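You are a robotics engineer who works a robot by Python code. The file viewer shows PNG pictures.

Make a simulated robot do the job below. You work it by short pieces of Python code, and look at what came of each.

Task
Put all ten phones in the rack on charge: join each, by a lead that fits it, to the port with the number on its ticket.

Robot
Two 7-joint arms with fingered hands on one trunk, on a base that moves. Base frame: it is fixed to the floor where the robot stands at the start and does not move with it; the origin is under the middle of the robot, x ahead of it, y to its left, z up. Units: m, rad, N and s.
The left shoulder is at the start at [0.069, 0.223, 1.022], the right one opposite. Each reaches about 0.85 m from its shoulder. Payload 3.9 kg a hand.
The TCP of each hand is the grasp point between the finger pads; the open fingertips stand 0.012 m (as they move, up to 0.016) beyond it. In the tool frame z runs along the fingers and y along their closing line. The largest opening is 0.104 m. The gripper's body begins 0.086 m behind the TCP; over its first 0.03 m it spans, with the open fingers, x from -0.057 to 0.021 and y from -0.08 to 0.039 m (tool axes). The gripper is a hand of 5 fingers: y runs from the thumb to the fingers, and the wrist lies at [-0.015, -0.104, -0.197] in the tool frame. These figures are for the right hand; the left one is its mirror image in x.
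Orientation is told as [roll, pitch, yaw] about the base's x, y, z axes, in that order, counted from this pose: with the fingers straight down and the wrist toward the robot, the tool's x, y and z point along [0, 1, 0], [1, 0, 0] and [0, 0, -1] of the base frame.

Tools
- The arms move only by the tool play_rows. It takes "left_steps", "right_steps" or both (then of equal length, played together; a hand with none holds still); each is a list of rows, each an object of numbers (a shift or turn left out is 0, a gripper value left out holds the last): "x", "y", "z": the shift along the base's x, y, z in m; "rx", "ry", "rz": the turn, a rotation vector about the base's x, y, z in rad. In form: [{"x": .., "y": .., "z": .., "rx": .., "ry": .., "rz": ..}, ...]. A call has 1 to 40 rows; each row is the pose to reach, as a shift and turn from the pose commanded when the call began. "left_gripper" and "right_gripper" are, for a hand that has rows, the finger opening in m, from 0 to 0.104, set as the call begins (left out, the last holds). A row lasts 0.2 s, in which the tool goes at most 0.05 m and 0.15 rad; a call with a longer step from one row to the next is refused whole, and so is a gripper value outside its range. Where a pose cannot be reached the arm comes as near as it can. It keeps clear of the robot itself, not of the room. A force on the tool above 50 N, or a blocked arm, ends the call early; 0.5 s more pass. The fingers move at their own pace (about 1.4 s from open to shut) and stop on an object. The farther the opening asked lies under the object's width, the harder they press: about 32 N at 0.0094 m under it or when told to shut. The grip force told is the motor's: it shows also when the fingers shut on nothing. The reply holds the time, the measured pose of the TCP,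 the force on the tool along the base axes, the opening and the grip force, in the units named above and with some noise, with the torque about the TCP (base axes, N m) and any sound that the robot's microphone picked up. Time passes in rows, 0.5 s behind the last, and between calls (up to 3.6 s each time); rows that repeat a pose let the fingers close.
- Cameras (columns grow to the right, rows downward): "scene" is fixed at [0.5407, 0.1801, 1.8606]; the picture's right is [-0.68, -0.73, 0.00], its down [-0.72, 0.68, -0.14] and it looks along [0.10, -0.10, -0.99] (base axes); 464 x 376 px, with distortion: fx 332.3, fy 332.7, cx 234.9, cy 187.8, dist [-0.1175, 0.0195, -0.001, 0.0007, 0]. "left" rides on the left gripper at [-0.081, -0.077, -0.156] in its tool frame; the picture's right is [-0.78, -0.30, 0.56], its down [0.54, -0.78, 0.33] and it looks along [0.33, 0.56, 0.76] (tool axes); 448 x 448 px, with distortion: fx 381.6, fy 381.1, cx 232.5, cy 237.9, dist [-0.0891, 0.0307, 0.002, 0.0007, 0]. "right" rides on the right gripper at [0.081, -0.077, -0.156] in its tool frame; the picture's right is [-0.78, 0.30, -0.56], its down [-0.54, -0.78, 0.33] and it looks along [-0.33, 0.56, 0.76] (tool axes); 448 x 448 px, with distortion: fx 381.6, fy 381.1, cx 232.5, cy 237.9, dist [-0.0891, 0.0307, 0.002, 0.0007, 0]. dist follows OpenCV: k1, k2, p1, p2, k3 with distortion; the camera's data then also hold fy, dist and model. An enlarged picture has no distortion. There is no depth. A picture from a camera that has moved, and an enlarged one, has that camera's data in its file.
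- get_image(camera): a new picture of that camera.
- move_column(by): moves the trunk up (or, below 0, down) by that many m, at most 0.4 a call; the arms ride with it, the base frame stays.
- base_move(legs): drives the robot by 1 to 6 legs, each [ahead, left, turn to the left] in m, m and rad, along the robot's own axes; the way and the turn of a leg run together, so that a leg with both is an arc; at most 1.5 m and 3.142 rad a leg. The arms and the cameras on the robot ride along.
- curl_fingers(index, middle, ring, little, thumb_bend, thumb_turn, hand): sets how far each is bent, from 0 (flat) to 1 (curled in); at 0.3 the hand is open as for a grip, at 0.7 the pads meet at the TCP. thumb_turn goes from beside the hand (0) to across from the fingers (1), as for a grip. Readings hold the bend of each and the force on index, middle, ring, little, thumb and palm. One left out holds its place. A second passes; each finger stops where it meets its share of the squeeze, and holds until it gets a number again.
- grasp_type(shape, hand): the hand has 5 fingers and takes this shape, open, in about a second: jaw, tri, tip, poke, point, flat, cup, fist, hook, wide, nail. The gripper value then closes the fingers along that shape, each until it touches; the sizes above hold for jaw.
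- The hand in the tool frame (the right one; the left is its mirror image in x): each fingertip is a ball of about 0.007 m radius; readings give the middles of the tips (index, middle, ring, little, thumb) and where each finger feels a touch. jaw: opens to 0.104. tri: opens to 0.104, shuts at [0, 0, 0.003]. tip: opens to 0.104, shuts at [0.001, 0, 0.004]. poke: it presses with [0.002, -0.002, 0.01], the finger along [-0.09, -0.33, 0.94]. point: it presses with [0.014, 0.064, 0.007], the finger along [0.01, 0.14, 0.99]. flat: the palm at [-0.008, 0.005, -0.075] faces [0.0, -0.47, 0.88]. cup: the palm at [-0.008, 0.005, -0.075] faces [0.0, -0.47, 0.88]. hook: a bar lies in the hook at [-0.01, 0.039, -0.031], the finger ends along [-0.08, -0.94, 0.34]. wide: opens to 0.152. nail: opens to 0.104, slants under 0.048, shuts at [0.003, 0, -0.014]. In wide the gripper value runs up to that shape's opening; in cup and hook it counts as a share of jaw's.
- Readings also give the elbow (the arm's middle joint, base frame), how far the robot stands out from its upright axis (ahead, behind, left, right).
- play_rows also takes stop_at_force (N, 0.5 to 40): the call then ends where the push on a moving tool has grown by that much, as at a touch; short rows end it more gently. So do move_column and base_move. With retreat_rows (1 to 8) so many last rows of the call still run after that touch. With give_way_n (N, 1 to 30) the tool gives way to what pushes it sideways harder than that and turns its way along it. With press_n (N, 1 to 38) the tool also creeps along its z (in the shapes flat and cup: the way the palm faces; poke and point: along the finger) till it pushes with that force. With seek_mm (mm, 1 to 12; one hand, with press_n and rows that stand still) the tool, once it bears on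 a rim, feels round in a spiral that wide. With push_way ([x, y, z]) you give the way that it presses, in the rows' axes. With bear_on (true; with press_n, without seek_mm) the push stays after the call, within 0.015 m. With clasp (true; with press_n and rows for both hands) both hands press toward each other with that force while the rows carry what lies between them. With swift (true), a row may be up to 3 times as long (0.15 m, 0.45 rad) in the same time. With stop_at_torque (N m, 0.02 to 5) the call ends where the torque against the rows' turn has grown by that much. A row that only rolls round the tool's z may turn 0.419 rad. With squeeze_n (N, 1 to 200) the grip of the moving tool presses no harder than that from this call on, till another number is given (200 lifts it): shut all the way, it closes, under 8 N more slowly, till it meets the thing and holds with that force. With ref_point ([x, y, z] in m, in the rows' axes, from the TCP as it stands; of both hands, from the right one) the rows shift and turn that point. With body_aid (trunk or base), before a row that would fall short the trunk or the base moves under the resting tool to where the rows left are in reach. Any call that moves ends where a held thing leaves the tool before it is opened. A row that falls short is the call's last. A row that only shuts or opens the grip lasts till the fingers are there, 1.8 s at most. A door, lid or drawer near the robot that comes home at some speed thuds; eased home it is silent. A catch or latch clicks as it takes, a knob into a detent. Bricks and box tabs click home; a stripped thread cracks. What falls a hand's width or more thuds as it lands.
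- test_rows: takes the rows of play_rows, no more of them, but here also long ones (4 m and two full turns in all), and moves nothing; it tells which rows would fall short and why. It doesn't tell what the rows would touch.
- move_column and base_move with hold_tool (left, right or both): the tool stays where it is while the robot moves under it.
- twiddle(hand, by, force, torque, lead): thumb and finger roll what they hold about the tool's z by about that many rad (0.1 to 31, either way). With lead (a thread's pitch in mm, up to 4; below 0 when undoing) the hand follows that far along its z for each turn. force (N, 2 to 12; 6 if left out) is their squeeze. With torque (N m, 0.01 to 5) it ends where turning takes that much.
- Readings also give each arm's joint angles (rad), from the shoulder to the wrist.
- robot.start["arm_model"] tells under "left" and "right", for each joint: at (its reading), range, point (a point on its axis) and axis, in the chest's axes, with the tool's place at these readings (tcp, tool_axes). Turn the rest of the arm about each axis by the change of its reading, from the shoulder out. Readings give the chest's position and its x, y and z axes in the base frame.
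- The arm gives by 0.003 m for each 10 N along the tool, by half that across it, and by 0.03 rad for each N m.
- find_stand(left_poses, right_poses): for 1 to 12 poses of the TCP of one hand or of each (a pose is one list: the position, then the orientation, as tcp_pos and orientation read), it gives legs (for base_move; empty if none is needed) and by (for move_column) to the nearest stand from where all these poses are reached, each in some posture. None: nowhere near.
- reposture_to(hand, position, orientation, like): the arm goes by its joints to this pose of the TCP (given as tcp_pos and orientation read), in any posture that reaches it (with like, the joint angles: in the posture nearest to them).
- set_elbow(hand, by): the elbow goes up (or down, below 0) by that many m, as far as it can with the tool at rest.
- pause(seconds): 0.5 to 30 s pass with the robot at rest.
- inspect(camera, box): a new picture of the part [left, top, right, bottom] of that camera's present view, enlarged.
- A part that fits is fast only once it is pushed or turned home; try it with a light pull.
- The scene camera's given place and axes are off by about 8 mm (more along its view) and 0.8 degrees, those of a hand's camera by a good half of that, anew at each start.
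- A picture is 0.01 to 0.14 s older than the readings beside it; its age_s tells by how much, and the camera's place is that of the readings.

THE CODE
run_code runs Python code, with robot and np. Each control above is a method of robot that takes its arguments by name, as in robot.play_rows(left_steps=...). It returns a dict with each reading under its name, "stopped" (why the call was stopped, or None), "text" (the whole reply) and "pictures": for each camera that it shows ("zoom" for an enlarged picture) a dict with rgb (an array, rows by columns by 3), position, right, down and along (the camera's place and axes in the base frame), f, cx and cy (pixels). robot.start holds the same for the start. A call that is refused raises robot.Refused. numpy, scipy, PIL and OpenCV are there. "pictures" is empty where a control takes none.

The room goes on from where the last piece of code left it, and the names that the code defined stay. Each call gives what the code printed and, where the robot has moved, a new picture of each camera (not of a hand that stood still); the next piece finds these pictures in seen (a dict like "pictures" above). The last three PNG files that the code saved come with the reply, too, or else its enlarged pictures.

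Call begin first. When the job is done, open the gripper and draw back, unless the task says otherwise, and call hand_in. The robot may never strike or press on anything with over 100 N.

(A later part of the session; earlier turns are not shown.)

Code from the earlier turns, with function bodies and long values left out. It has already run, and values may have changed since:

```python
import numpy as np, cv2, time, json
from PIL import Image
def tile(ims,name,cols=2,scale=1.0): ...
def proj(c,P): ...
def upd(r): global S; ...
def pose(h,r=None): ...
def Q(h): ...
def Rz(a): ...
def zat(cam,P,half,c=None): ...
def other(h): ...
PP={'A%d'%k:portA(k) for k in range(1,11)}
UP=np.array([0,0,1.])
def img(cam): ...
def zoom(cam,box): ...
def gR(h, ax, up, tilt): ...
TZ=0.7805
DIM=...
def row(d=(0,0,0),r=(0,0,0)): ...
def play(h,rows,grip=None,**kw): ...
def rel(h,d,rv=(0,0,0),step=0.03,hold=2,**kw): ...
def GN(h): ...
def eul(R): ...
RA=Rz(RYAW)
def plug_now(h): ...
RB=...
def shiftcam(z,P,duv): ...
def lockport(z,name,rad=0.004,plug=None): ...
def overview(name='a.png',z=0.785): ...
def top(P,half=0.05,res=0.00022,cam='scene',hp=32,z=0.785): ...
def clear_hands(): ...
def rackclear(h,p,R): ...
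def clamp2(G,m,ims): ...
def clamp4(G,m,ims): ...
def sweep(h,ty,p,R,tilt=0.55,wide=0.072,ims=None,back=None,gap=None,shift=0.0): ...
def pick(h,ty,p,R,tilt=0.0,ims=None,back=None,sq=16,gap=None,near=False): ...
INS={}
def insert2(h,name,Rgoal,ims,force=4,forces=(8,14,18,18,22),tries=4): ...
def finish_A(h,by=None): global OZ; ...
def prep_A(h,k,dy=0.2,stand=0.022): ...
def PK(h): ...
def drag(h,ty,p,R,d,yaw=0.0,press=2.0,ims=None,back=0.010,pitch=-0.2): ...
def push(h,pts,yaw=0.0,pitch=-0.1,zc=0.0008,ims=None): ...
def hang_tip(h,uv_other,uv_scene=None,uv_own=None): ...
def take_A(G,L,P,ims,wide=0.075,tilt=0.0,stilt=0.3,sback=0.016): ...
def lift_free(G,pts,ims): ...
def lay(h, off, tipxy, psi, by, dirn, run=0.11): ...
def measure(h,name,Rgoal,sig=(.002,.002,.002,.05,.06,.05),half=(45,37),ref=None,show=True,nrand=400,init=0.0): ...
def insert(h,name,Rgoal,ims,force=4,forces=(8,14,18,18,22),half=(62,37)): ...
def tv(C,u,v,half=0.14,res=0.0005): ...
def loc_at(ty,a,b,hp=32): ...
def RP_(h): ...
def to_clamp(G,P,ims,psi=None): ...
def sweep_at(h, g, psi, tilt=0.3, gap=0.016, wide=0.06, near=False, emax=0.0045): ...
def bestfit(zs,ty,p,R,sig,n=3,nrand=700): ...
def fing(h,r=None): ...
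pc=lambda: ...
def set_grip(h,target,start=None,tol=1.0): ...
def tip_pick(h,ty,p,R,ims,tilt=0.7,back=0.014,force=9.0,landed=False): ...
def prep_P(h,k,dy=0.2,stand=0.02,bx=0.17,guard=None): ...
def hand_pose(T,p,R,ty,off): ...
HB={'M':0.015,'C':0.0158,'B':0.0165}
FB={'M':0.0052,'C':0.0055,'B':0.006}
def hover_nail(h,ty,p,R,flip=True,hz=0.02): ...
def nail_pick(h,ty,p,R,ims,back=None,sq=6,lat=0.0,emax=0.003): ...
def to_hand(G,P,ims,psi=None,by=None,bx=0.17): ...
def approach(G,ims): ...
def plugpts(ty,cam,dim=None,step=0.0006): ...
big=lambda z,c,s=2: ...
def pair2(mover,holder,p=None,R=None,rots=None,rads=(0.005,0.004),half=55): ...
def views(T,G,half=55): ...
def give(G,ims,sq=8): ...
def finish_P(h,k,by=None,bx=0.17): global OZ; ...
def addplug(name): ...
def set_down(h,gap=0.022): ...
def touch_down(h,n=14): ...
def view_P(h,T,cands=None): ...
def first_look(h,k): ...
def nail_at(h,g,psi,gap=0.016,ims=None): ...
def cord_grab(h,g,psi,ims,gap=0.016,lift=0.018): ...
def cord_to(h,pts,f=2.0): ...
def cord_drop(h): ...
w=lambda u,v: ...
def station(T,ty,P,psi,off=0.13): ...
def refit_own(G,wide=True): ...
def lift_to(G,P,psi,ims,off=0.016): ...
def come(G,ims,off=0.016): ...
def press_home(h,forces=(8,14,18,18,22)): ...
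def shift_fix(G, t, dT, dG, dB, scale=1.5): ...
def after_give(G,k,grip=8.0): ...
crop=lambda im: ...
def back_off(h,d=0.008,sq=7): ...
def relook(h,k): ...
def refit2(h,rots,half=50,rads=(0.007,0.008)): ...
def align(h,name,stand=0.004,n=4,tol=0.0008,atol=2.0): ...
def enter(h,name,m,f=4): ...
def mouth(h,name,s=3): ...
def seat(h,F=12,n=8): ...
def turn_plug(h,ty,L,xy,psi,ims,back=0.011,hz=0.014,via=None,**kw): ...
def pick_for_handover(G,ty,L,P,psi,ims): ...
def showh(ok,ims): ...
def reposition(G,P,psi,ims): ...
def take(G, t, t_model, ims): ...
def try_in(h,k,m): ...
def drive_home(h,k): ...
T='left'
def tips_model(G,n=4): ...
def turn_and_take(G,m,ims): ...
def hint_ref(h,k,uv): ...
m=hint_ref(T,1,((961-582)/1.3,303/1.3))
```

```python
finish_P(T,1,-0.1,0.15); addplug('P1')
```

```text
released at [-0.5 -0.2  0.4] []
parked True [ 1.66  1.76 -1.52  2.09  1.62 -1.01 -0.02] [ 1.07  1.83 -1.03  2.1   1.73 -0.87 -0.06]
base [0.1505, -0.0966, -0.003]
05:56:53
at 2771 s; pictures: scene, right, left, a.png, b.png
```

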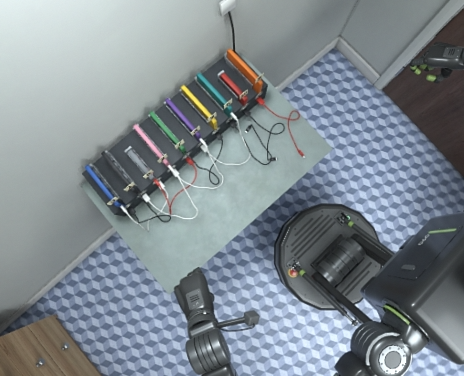

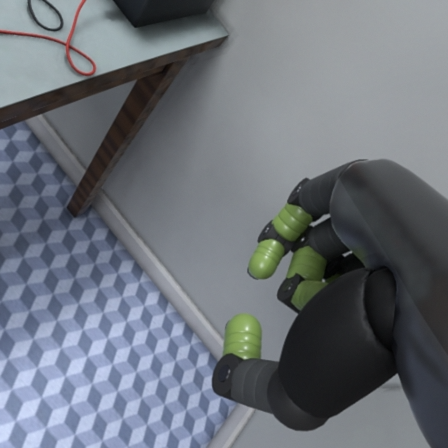

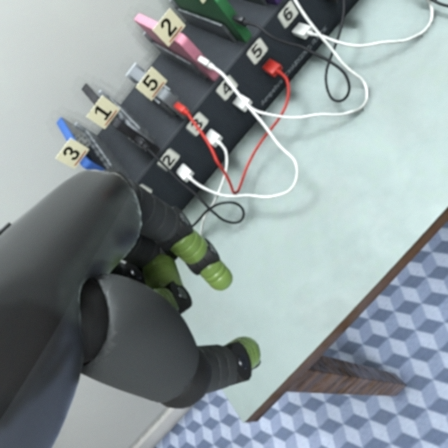

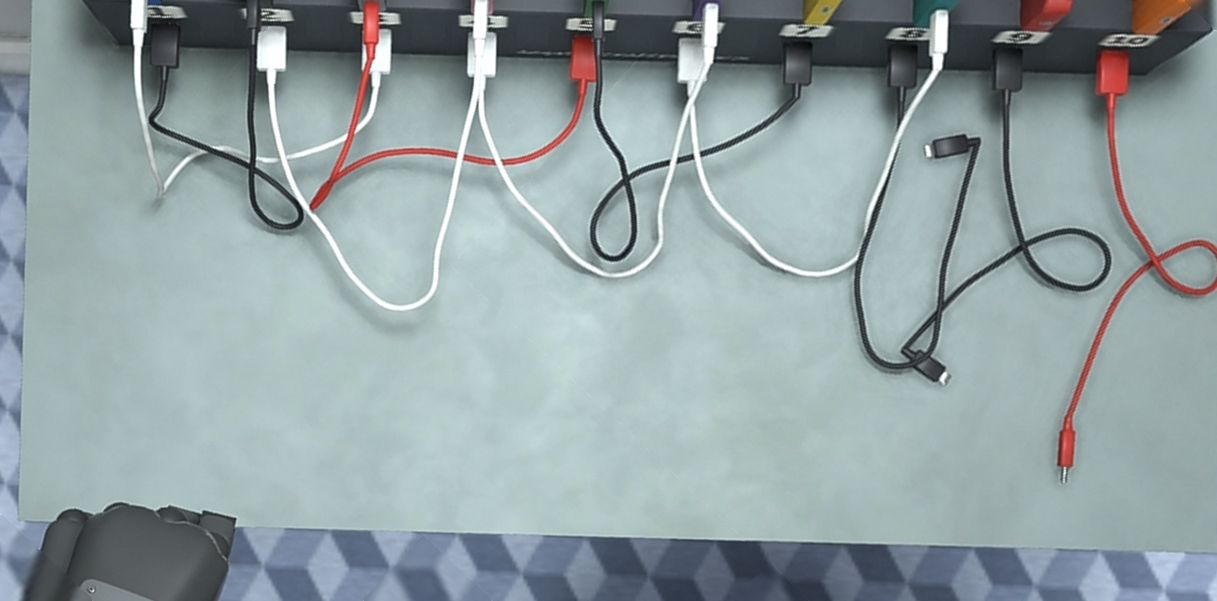

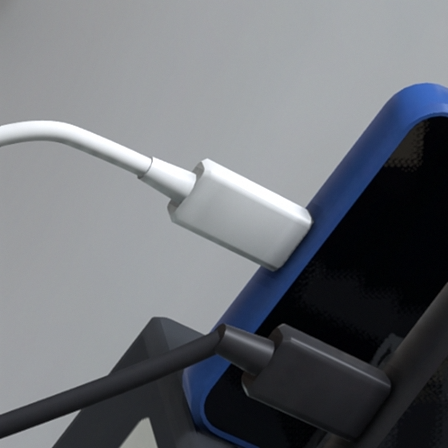

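```python
overview()
```

```text
at 2771 s; pictures: a.png
```

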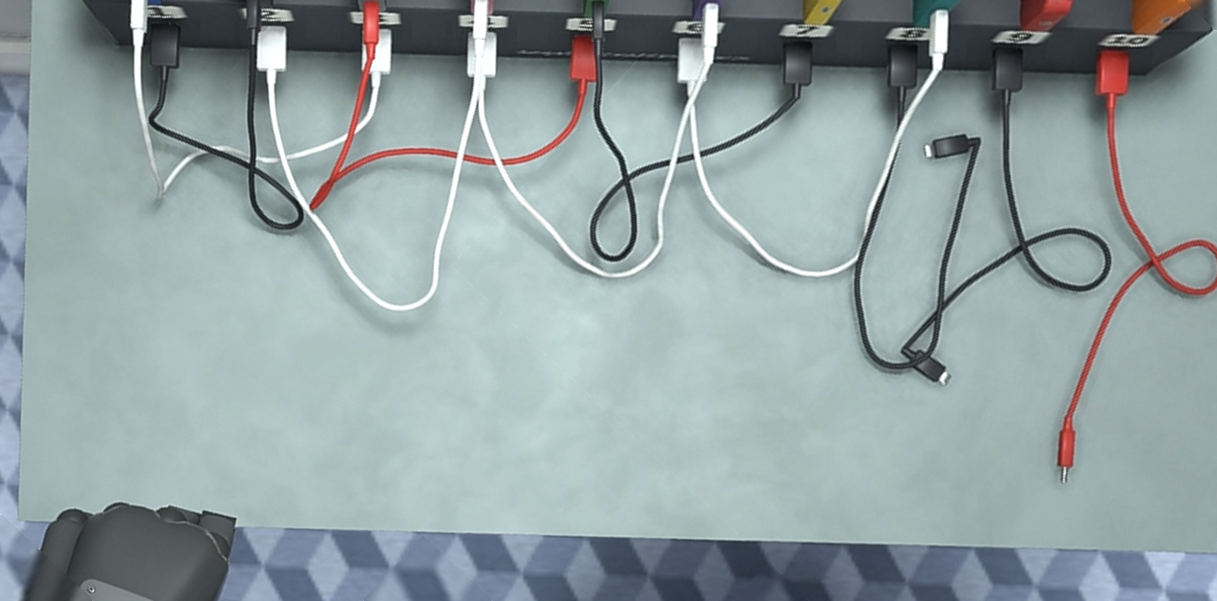

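```python
print(DIM)
Image.fromarray(top([0.70,-0.10,TZ],0.24,0.0004,hp=80)).save('a.png') if False else None
```

```text
{'A': [0.0242, 0.0158, 0.008, 0.0086, 0.012, 0.0046], 'M': [0.02, 0.011, 0.0067, 0.005, 0.0066, 0.002], 'C': [0.0213, 0.012, 0.0066, 0.0067, 0.0082, 0.0026], 'B': [0.022, 0.008, 0.008, 0.009, 0.0035, 0.0035], 'Mv': [0.02, 0.0067, 0.011, 0.005, 0.002, 0.0066], 'Cv': [0.0213, 0.0066, 0.012, 0.0067, 0.0026, 0.0082], 'Q': [0.022, 0.0081, 0.008, 0.0088, 0.0034, 0.0034], 'Qv': [0.022, 0.0081, 0.008, 0.0088, 0.0034, 0.0034]}
at 2771 s; pictures: none, as the robot has not moved
```

```python
C1=np.array([0.77,-0.09,0.785]); C2=np.array([0.65,-0.08,0.785])
tile([top(C1,0.05,0.0002,hp=32),top(C2,0.05,0.0002,hp=32)],'a.png',2,1)
print(S['base_pose'] if 'base_pose' in S else [k for k in S])
```

```text
['stopped', 'text', 'time_s', 'left_tcp_pos', 'left_orientation', 'left_contact_force', 'left_torque', 'left_finger_gap', 'left_grip_force', 'left_shape', 'left_bend', 'left_finger forces', 'left_fingertips', 'left_joint angles', 'left_elbow', 'right_tcp_pos', 'right_orientation', 'right_contact_force', 'right_torque', 'right_finger_gap', 'right_grip_force', 'right_shape', 'right_bend', 'right_finger forces', 'right_fingertips', 'right_joint angles', 'right_elbow', 'trunk travel left (down, up)', 'robot x, y, heading', 'stands out', 'chest position', 'chest axes', 'pictures']
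at 2771 s; pictures: a.png
```

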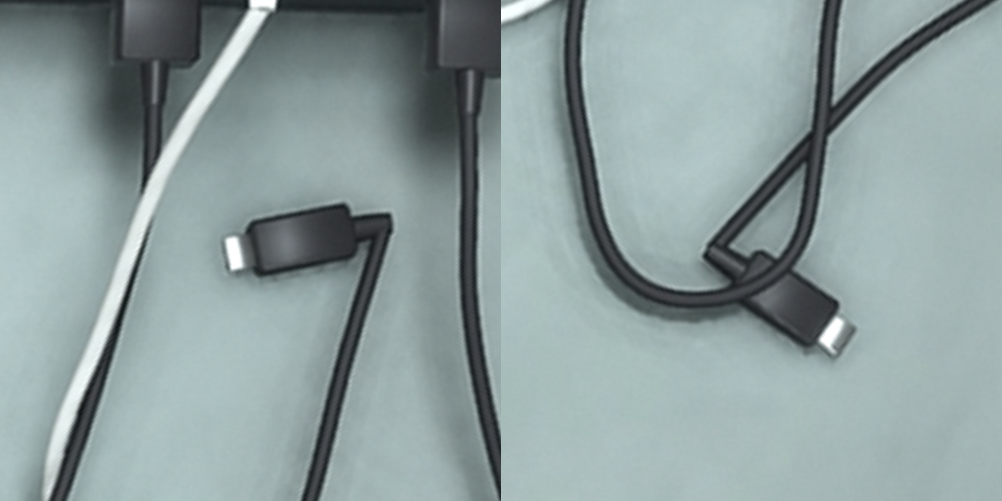

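```python
ims=[]
ok=cord_grab('right',[0.733,-0.1055],np.radians(168),ims); print(ok); fing('right')
tile(ims,'a.png',2,1)
```

```text
too near the rack 0.0004
False
   gap 20.7 grip 0.0 idx [  3.2  16.9 -14.6] th [  1.6 -17.9 -15.6] F 0.0 0.1 touch None [-0.1 -0.2 -0.1]
Traceback (most recent call last):
  File "code229", line 3, in <module>
    tile(ims,'a.png',2,1)
    ~~~~^^^^^^^^^^^^^^^^^
  File "code2", line 7, in tile
    h=max(i.shape[0] for i in ims); w=max(i.shape[1] for i in ims)
ValueError: max() iterable argument is empty
at 2771 s; pictures: none, as the robot has not moved
```

```python
for h,ps in (('right',(168,150,135)),('left',(168,185,200))):
    for psi in ps:
        Rg=gR(h,Rz(np.radians(psi))[:,0],UP,0)
        print(h,psi,[(x,rackclear(h,np.array([x,-0.104,TZ+0.0095])-Rg@GN(h),Rg)[0]) for x in (0.735,0.725,0.715,0.705)])
print(RB)
C=np.array([0.70,-0.10,0.785]); Image.fromarray(top(C,0.1,0.00025,hp=42)).save('a.png')
```

```text
right 168 [(0.735, 0.0008), (0.725, 0.0072), (0.715, 0.0159), (0.705, 0.0254)]
right 150 [(0.735, -0.0051), (0.725, 0.0049), (0.715, 0.0129), (0.705, 0.0206)]
right 135 [(0.735, -0.0012), (0.725, 0.0063), (0.715, 0.0127), (0.705, 0.0208)]
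left 168 [(0.735, -0.0204), (0.725, -0.0104), (0.715, -0.0004), (0.705, 0.0096)]
left 185 [(0.735, -0.0054), (0.725, 0.0046), (0.715, 0.0146), (0.705, 0.0237)]
left 200 [(0.735, 0.0003), (0.725, 0.0061), (0.715, 0.0124), (0.705, 0.0205)]
{'rack': ([0, -0.34, 0.7805], [0.2, 0.28, 0.876]), 'phones': ([-0.004, -0.31, 0.876], [0.2, 0.25, 0.947]), 'tick': ([0.005, -0.32, 0.9], [0.03, 0.26, 0.973]), 'A1': ([np.float64(-0.03376432866932475), np.float64(0.2312502906049198), np.float64(0.8240707348366719)], [0.0, np.float64(0.24925029060491982), np.float64(0.8360707348366719)]), 'A2': ([np.float64(-0.03393039665754136), np.float64(0.17114182923581875), np.float64(0.8242675562208227)], [0.0, np.float64(0.18914182923581876), np.float64(0.8362675562208227)]), 'A3': ([np.float64(-0.03407014288758988), np.float64(0.1111106904868582), np.float64(0.824489135983402)], [0.0, np.float64(0.1291106904868582), np.float64(0.836489135983402)]), 'A4': ([np.float64(-0.03407534716676914), np.float64(0.05107749251857021), np.float64(0.8245254111531484)], [0.0, np.float64(0.0690774925185702), np.float64(0.8365254111531484)]), 'A5': ([np.float64(-0.034), np.float64(-0.009), np.float64(0.8246057361449289)], [0.0, np.float64(0.009), np.float64(0.836605736144929)]), 'A6': ([np.float64(-0.033709774542487775), np.float64(-0.06918160016531506), np.float64(0.8245177398461954)], [0.0, np.float64(-0.05118160016531507), np.float64(0.8365177398461954)]), 'A7': ([np.float64(-0.0336967386615796), np.float64(-0.12933073533965733), np.float64(0.8246013339101892)], [0.0, np.float64(-0.11133073533965734), np.float64(0.8366013339101892)]), 'A8': ([np.float64(-0.03364784438963537), np.float64(-0.18955842623313113), np.float64(0.8246314818435925)], [0.0, np.float64(-0.1715584262331311), np.float64(0.8366314818435925)]),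 'A9': ([np.float64(-0.03375404119797677), np.float64(-0.24969396435235255), np.float64(0.824834175204363)], [0.0, np.float64(-0.23169396435235254), np.float64(0.836834175204363)]), 'A10': ([np.float64(-0.03377846004697143), np.float64(-0.3098149940547495), np.float64(0.8248979263328491)], [0.0, np.float64(-0.2918149940547495), np.float64(0.8368979263328491)]), 'P5': ([np.float64(-0.03803059074238979), np.float64(-0.004824979937823248), np.float64(0.9051993581016368)], [0.0, np.float64(0.005175020062176752), np.float64(0.9171993581016368)]), 'P8': ([np.float64(-0.03758824094901751), np.float64(-0.1854137818476052), np.float64(0.9053093690713634)], [0.0, np.float64(-0.1754137818476052), np.float64(0.9173093690713634)]), 'P6': ([np.float64(-0.03783750125286821), np.float64(-0.06495805008336543), np.float64(0.9052415784279494)], [0.0, np.float64(-0.05495805008336543), np.float64(0.9172415784279494)]), 'P3': ([np.float64(-0.03810794219192375), np.float64(0.11521657323981405), np.float64(0.8925542407412125)], [0.0, np.float64(0.12521657323981406), np.float64(0.9045542407412125)]), 'P4': ([np.float64(-0.036671280028049945), np.float64(0.055255335085583876), np.float64(0.9051782708946841)], [0.0, np.float64(0.06525533508558387), np.float64(0.9171782708946841)]), 'P2': ([np.float64(-0.03805972597349028), np.float64(0.17527907300847084), np.float64(0.9049584247872924)], [0.0, np.float64(0.18527907300847085), np.float64(0.9169584247872924)]), 'P1': ([np.float64(-0.037981319882218464), np.float64(0.23535439232915845), np.float64(0.9048519713505913)], [0.0, np.float64(0.24535439232915845), np.float64(0.9168519713505913)])}
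at 2771 s; pictures: a.png
```

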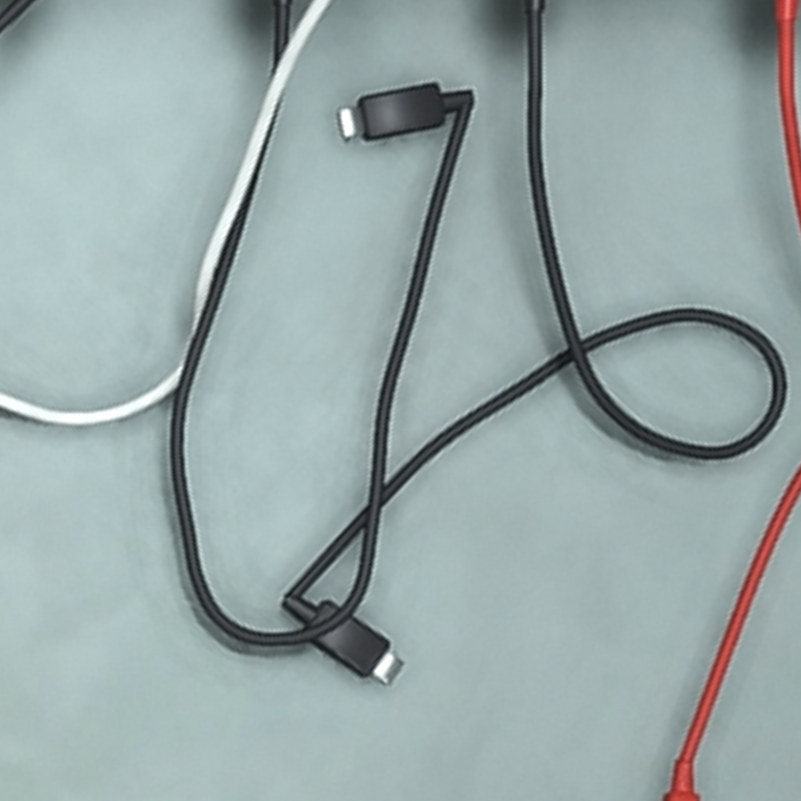

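```python
ims=[]
ok=cord_grab('right',[0.716,-0.100],np.radians(167),ims); print(ok); fing('right')
tile(ims,'a.png',2,1)
```

```text
touch -1.5 True
True
   gap 0.3 grip 4.8 idx [  3.9   3.  -13.2] th [  1.6 -10.4 -14.3] F 0.0 0.1 touch None [-0.4  0.3 -0.1]
at 2785 s; pictures: scene, right, a.png
```

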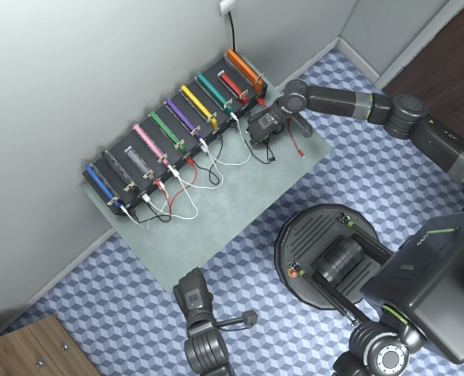

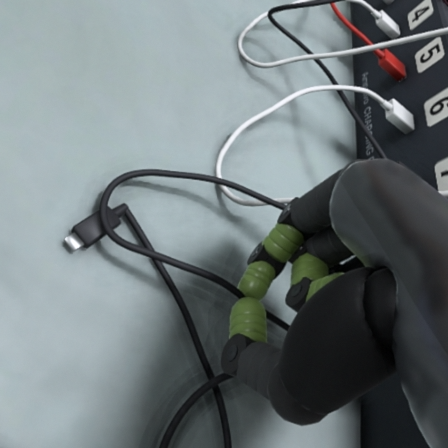

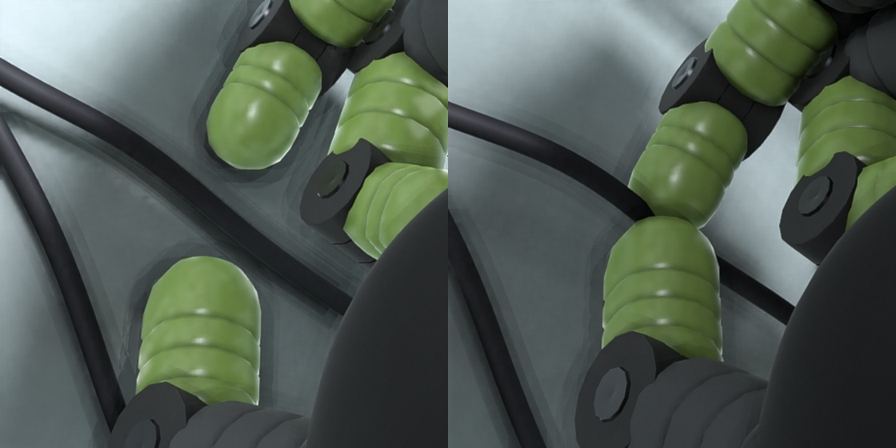

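```python
ims=[]
rel('right',[0,0,0.02])
ok=cord_grab('right',[0.675,-0.094],np.radians(165),ims); print(ok); fing('right')
tile(ims,'a.png',2,1)
```

```text
touch -0.8 True
True
   gap 0.1 grip 4.8 idx [  5.1   2.  -14.3] th [  3.1 -10.2 -15.9] F 0.0 0.0 touch None [ 0.1  0.5 -1.2]
at 2795 s; pictures: scene, right, a.png
```

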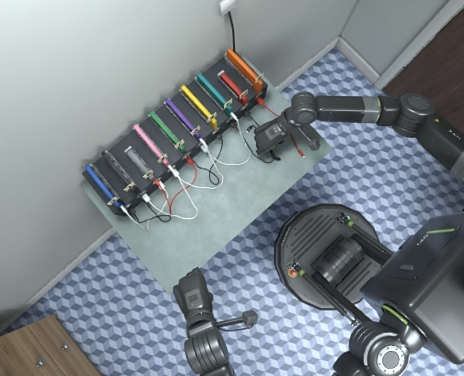

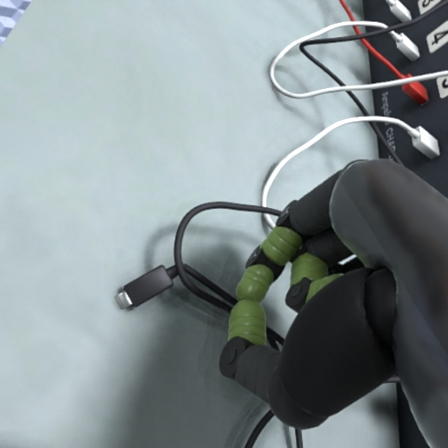

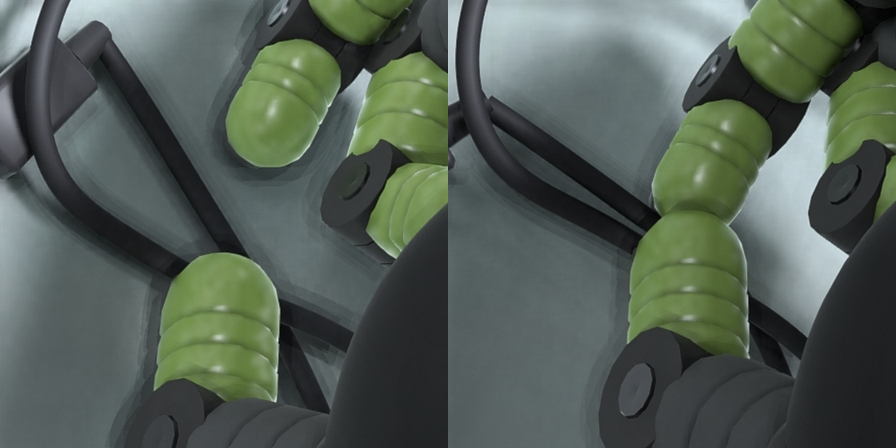

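```python
play('right',[row()]*3,grip=0.016)
rel('right',[-0.0,-0.02,0.05]); z1=zat('right',[0.67,-0.075,0.79],120)
rel('right',[-0.02,-0.13,0.05]); z2=zat('right',[0.69,-0.075,0.79],100)
C=np.array([0.70,-0.10,0.785]); Image.fromarray(top(C,0.1,0.00025,hp=42)).save('a.png')
tile([z1,z2],'b.png',2,1.2)
```

```text
at 2799 s; pictures: scene, right, a.png, b.png
```

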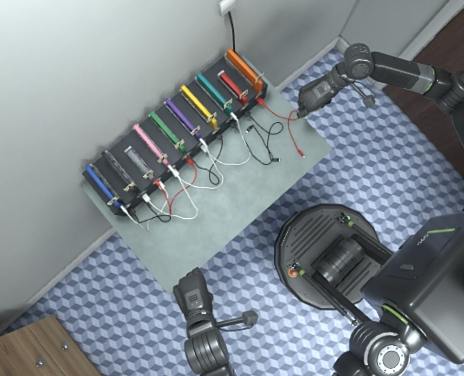

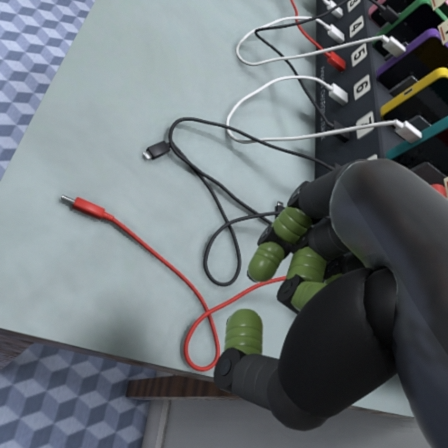

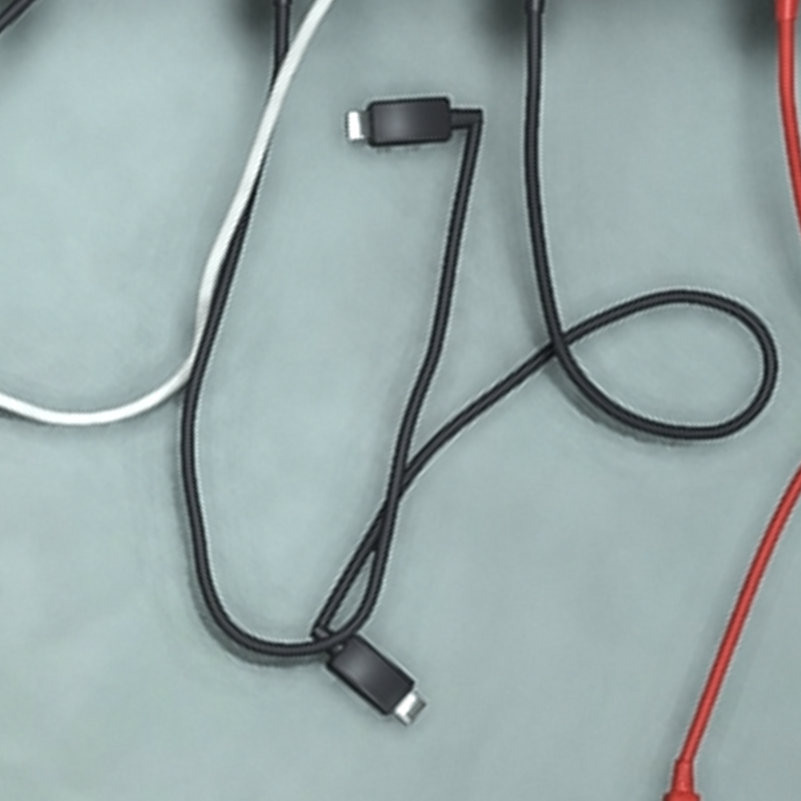

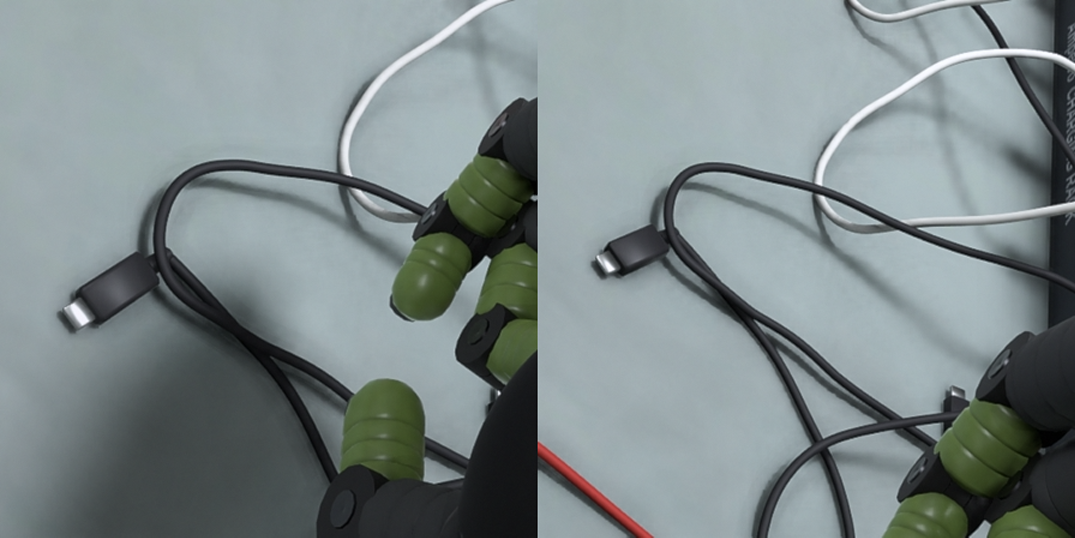

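```python
ims=[]
ok=cord_grab('right',[0.717,-0.1085],np.radians(170),ims); print(ok); fing('right')
if ok:
    cord_to('right',[[0.69,-0.10],[0.665,-0.088]]); ims.append(img('right')['rgb'])
tile(ims,'a.png',3,1)
```

```text
touch -0.7 True
True
   gap 0.3 grip 4.7 idx [  5.2   4.8 -12.8] th [  2.3  -9.8 -15.4] F 0.0 0.0 touch None [-0.3  0.2  0.6]
  at [ 0.6653 -0.0873  0.804 ] [ 0.1 -0.4  0.1]
at 2812 s; pictures: scene, right, a.png
```

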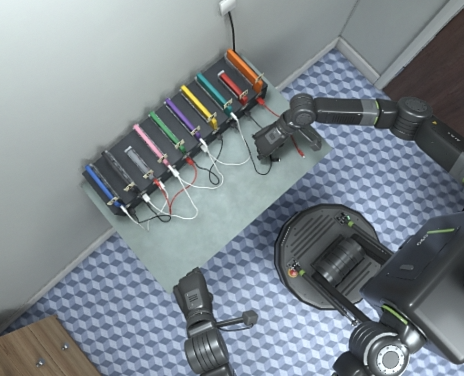

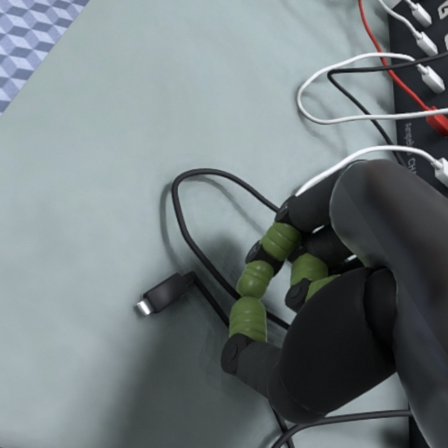

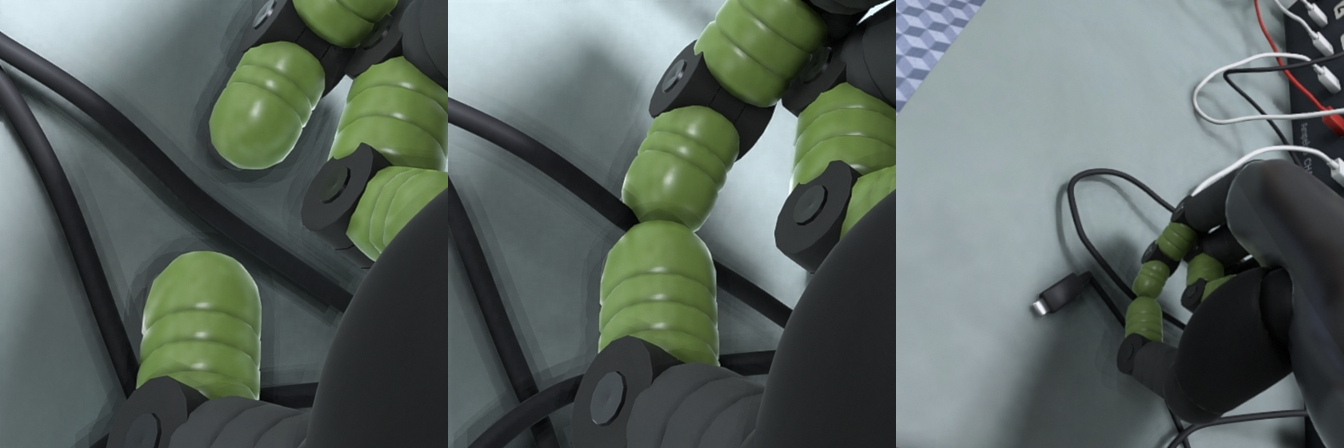

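```python
cord_to('right',[[0.64,-0.066]]); cord_drop('right')
rel('right',[0.0,-0.17,0.05])
C=np.array([0.68,-0.08,0.785]); Image.fromarray(top(C,0.12,0.0003,hp=48)).save('a.png')
```

```text
at [ 0.6411 -0.0645  0.8072] [-0.2  0.7  0.5]
at 2820 s; pictures: scene, right, a.png
```

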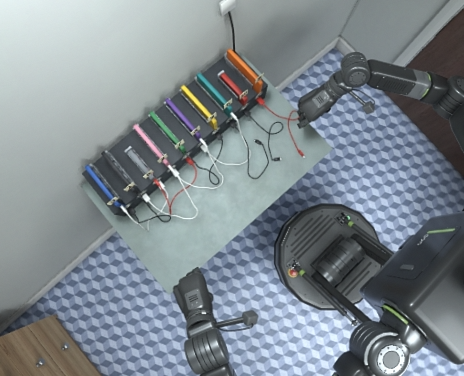

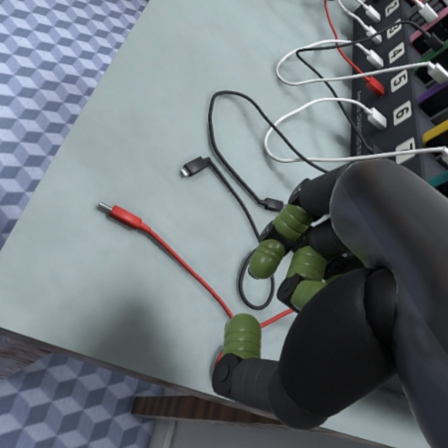

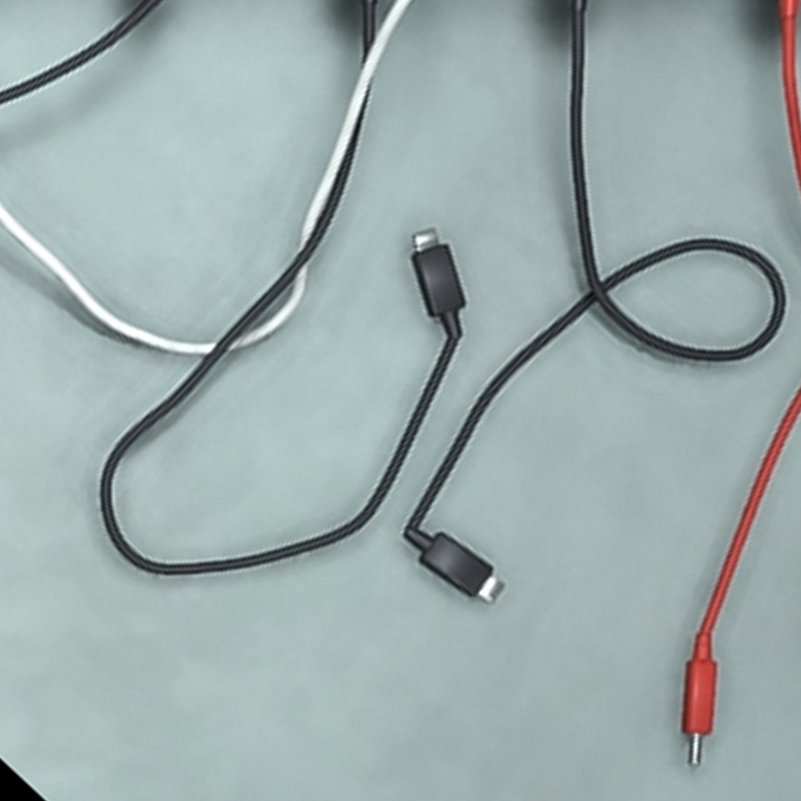

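```python
a=tv(C,439,279,0.12,0.0003); b=tv(C,425,232,0.12,0.0003); print(a,b)
```

```text
[ 0.7163 -0.0917  0.7845] [ 0.7304 -0.0875  0.7845]
at 2820 s; pictures: none, as the robot has not moved
```

```python
L=loc_at('M',a,b)
Rg=gR('left',-L[1][:,0],UP,0); g=L[0]-FB['M']*L[1][:,0]; g[2]=TZ+0.0095; print(rackclear('left',g-Rg@GN('left'),Rg),FB,HB)
ims=[]
ok=pick_for_handover('left','M',L,[0.71,-0.135,0.885],0.5,ims); print(ok); showh(ok,ims)
```

```text
M [ 0.7253 -0.0891  0.7838] psi 16 fit 0.74
(0.0103, 10) {'M': 0.0052, 'C': 0.0055, 'B': 0.006, 'Q': 0.006} {'M': 0.0145, 'C': 0.015, 'B': 0.0165, 'Q': 0.016}
  T [ 0.9   0.95 -1.05  1.42  2.09 -1.02  1.82]
  fit 0.32 [ 0.724  -0.0854  0.7838] psi 18 tips [-6.1 -3.6 26.4] [ 1.28  0.28 -1.54  0.99  1.78 -0.83 -0.77]
  fit 0.32 tips in plug frame [-6.1 -3.6 26.4] dyaw 2.2
  touch -2.2 True
  fit 0.44 tips in plug frame [-2.8 -1.5  2.4] dyaw 4.0
  touch -1.8 True
  fit 0.42 tips in plug frame [-6.1  0.1  3.6] dyaw 0.1
   gap 6.1 grip 6.0 idx [ -3.7   9.  -13.3] th [ -2.2 -12.9 -14.9] F 8.1 6.4 touch (array([-3.3,  5.9, -9.5]), array([ -0.2,  -6.9, -11.3])) [ 0.3 -0.4  2.9]
   gap 5.5 grip 5.6 idx [ -3.7   9.  -13.3] th [ -2.2 -12.9 -14.9] F 5.2 5.3 touch (array([ -2. ,   3.8, -10.8]), array([ -2.3,  -6.9, -11.7])) [ 0.1 -0.3 -0. ]
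  in hand [0.1 0.2 0.7] [ 1.9  1.4 -2.1] fit 0.25
carry err 0.0000 m 0.69 env 0.013 arm 0.107 body 0.204 oth 0.126 n 10 q [ 1.35  0.28 -1.45  1.26  1.37 -0.89 -0.09]
  F [0.1 0.2 0.3] gap 0.0055 grip 5.9 [ 1.452  0.295 -1.618  1.278  1.48  -0.794 -0.054] []
   gap 5.5 grip 5.9 idx [ -3.7   9.  -13.3] th [ -2.2 -12.9 -14.9] F 5.0 5.2 touch (array([ -2.1,   4.7, -10. ]), array([ -1.4,  -6.9, -10.5])) [0.1 0.2 0.3]
  own fit 0.42 [ 0.6  2.5 28.9] [np.float64(0.41), np.float64(0.42), np.float64(0.36), np.float64(0.27), np.float64(0.19)]
  come err 0.0000 m 0.83 env 0.051 arm 0.208 body 0.247 oth 0.012 n 7 q [ 0.98  0.67 -1.11  1.42  1.82 -0.94  2.16]
   gap 5.5 grip 5.5 idx [ -3.7   9.  -13.3] th [ -2.2 -12.9 -14.9] F 5.1 5.2 touch (array([-2.1,  3.6, -9.9]), array([ -1.4,  -6.5, -10.9])) [-0.2  0.2 -0.1]
  tips in plug frame [-23.2 -12.6  -0.7]
True
at 2855 s; pictures: scene, right, left, b.png, a.png
```

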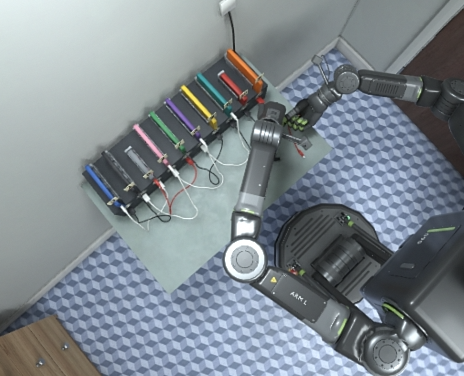

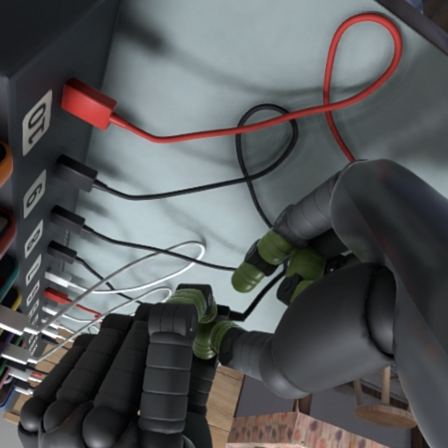

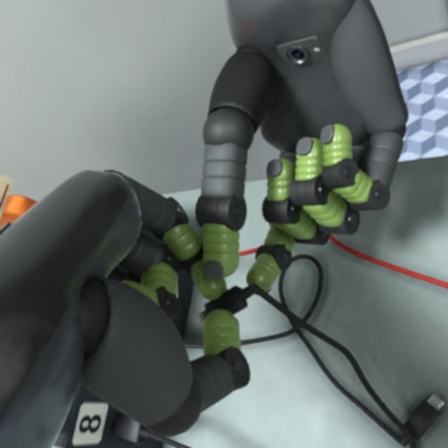

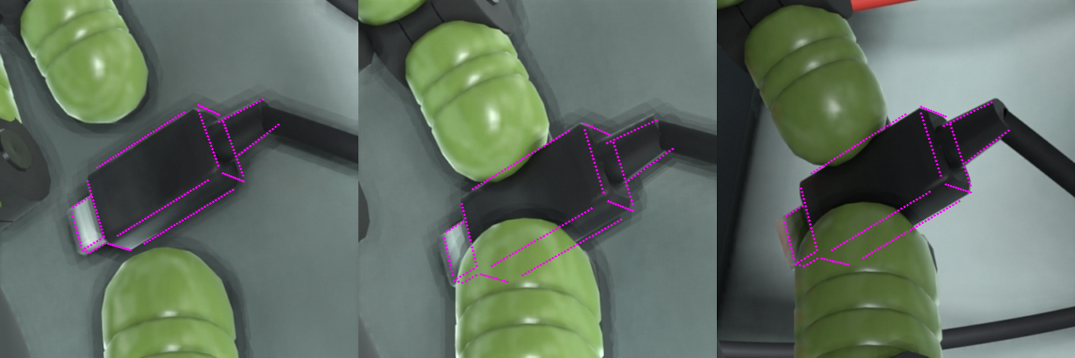

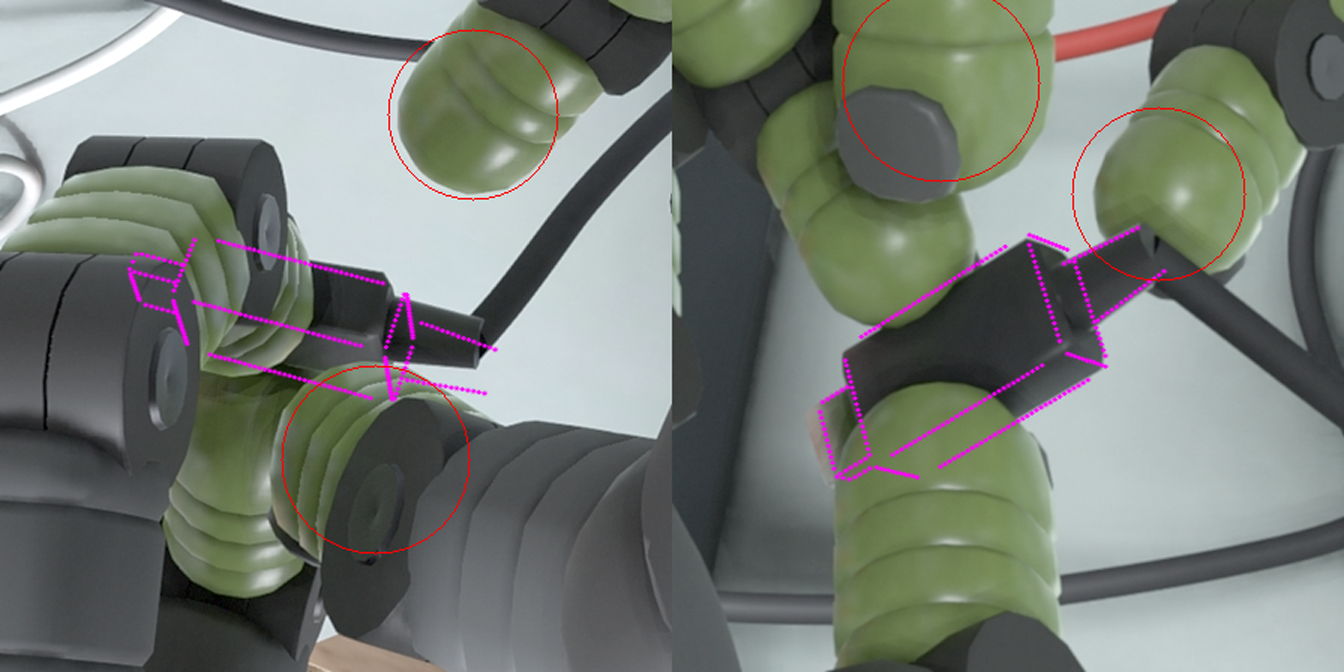

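```python
tm=np.array([-23.2,-12.6,-0.7]); t=shift_fix('left',tm,(-9,-24),(0,0),np.array([11,0])); print(t)
ims=[]; ok=take('left',t,tm,ims); print(ok); tile(ims,'a.png',2,1.1)
```

```text
plug shift [ 1.4 -1.1 -1.3] resid [-2.  0.  2. -1.]
[-24.6439 -11.4558   0.6223]
  F [0.2 0.2 0.1]
  off [ 0.4  0.8 -3.2]
  F [ 0.1 -0.   0.5]
  tips in plug frame [-13.5   1.1  -0.6]
   gap 0.8 grip 6.2 idx [1.3 6.2 4.2] th [  0.  -10.7   2.7] F 5.9 7.4 touch (array([0.4, 0.8, 3.7]), array([-0.4, -7.5,  4.9])) [-0.3 -0.9  1.9]
   gap 5.4 grip 5.6 idx [ -3.7   9.  -13.3] th [ -2.2 -12.9 -14.9] F 5.1 7.0 touch (array([ -1.9,   3.1, -11. ]), array([ -4.9,  -8.2, -14.2])) [ 0.3  1.  -1.5]
   gap 0.7 grip 6.7 idx [1.3 6.2 4.2] th [  0.2 -10.6   2. ] F 6.9 6.9 touch (array([1.2, 1.3, 3.8]), array([ 0.3, -4.6,  4.4])) [ 0.  -0.3  0.5]
   gap 0.1 grip 6.6 idx [1.4 5.9 3.8] th [-0.4 -9.7  4.3] F 8.0 7.9 touch (array([0.2, 2.3, 4.4]), array([ 1.2, -4.9,  3.9])) [ 0.2 -0.   0.1]
  in hand [-0.1  0.1 -1.4] [-5.3  2.3  5.5] fit 0.46 differ [-1.2 -1.7  2.9]
True
at 2864 s; pictures: scene, right, left, a.png
```

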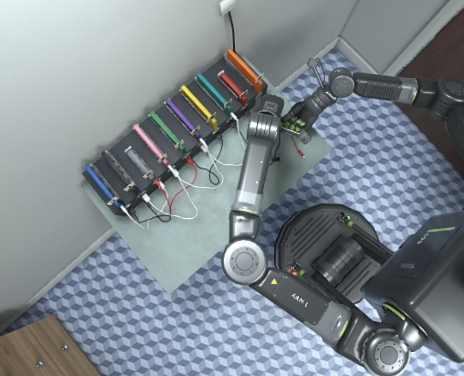

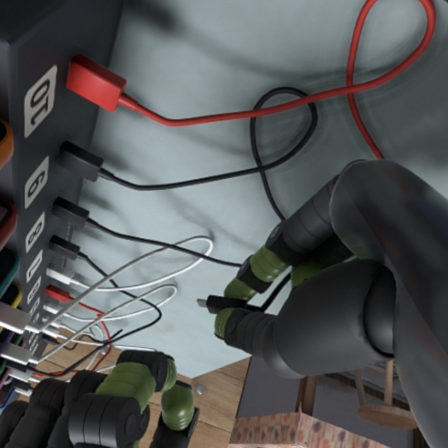

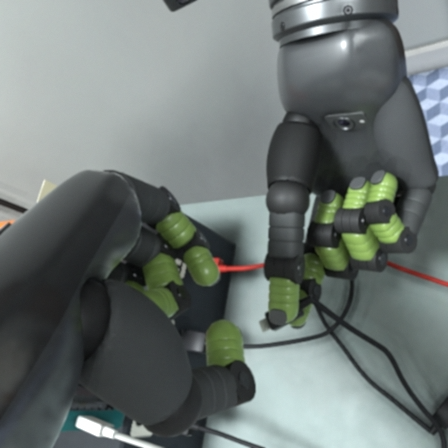

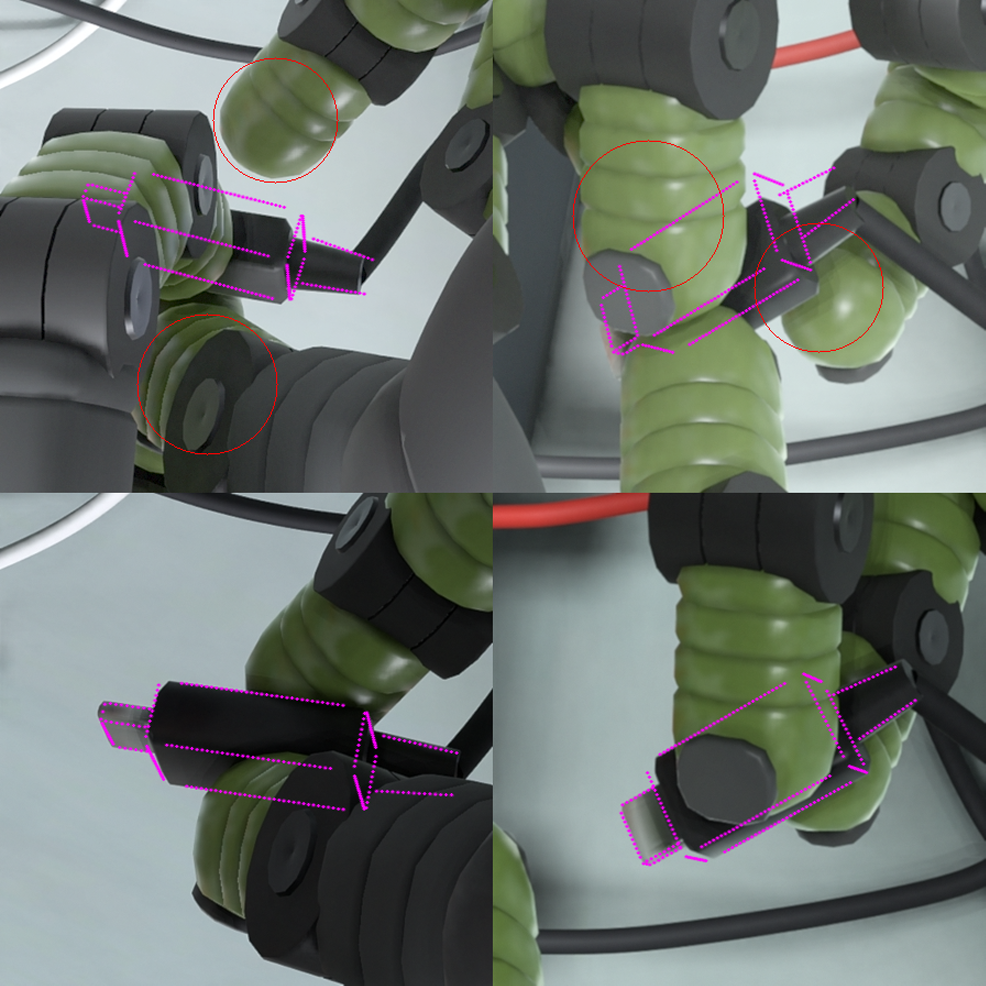

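```python
ok=after_give('left',10); print(ok); fing('right')
if ok:
    m=first_look('right',10); tile(m['ims'],'a.png',2,1.3)
```

```text
carry err 0.0002 m 0.18 env 0.052 arm 0.199 body 0.175 oth 0.218 n 17 q [ 1.03  0.34 -1.22  1.83  0.17 -1.83  2.53]
  F [ 0.  -0.3 -0.2] gap 0.0001 grip 6.8 [ 1.299  0.393 -1.532  1.836  0.422 -1.761  2.806] []
   gap 0.1 grip 6.8 idx [1.4 5.9 3.8] th [-0.4 -9.5  3. ] F 8.0 7.9 touch (array([1.7, 2.7, 4.3]), array([ 0.5, -5.1,  4.1])) [ 0.  -0.3 -0.2]
base [0.1662, 0.0179, -0.005]
carry err 0.0144 m 0.05 env 0.042 arm 0.165 body 0.190 oth 0.249 n 9 q [ 0.99  0.33 -0.99  1.54  0.04 -1.96  2.61]
UNSAFE
False
   gap 0.1 grip 6.9 idx [1.4 5.9 3.8] th [-0.4 -9.5  3. ] F 7.8 7.9 touch (array([0.8, 2.3, 3.2]), array([ 1.3, -4.8,  3.6])) [0.7 0.1 0.4]
at 2875 s; pictures: scene, right, left
```

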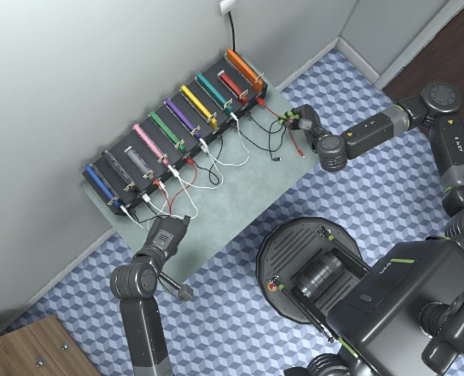

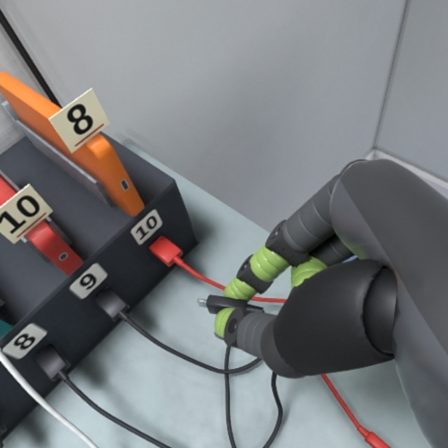

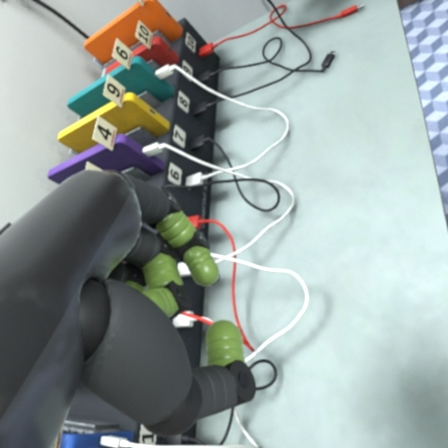

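```python
print(Q('right').round(2), pose('right')[0], S['right_elbow'], S['chest position'], S['trunk travel left (down, up)'])
p,R=plug_now('right'); print(p,eul(R)); print([j['range'] for j in robot.start['arm_model']['right']['joints']] if 'joints' in robot.start['arm_model']['right'] else robot.start['arm_model']['right'])
```

```text
[ 1.28  0.76 -1.52  2.06  0.41 -1.63  2.75] [ 0.6918 -0.1602  0.9194] [0.4252, -0.4181, 1.0854] [0.1513, 0.0178, 1.1691] [-0.285, 0.107]
[ 0.707  -0.1512  0.916 ] [ 0.2 -0.  28.5]
{'at': [2.53265, 0.23998, -1.19625, 1.36293, -1.54409, 1.98287, -1.99264], 'range': [[-1.15192, 2.96706], [-0.40143, 2.56563], [-2.56563, 2.56563], [0.03491, 2.51327], [-2.86234, 2.86234], [-2.00713, 2.00713], [-3.00197, 3.00197]], 'point': [[0.0389, -0.1551, 0.0002], [0.0389, -0.2246, 0.0001], [0.0934, -0.2481, 0.0784], [0.2172, -0.2848, 0.269], [0.2234, -0.2124, 0.336], [0.2119, -0.0408, 0.4487], [0.2533, -0.0407, 0.4125]], 'axis': [[0.0003, -1.0, -0.0015], [0.8208, 0.0011, -0.5712], [0.5549, -0.2388, 0.7969], [-0.8135, -0.3563, 0.4597], [-0.0559, 0.8347, 0.5479], [-0.6004, 0.4104, -0.6864], [0.7534, 0.0022, -0.6576]], 'slides': [False, False, False, False, False, False, False], 'tcp': [0.3547, -0.0253, 0.2772], 'tool_axes': [[-0.0011, 1.0, 0.0022], [0.9786, 0.0006, 0.2059], [0.2059, 0.0024, -0.9786]]}
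at 2875 s; pictures: none, as the robot has not moved
```

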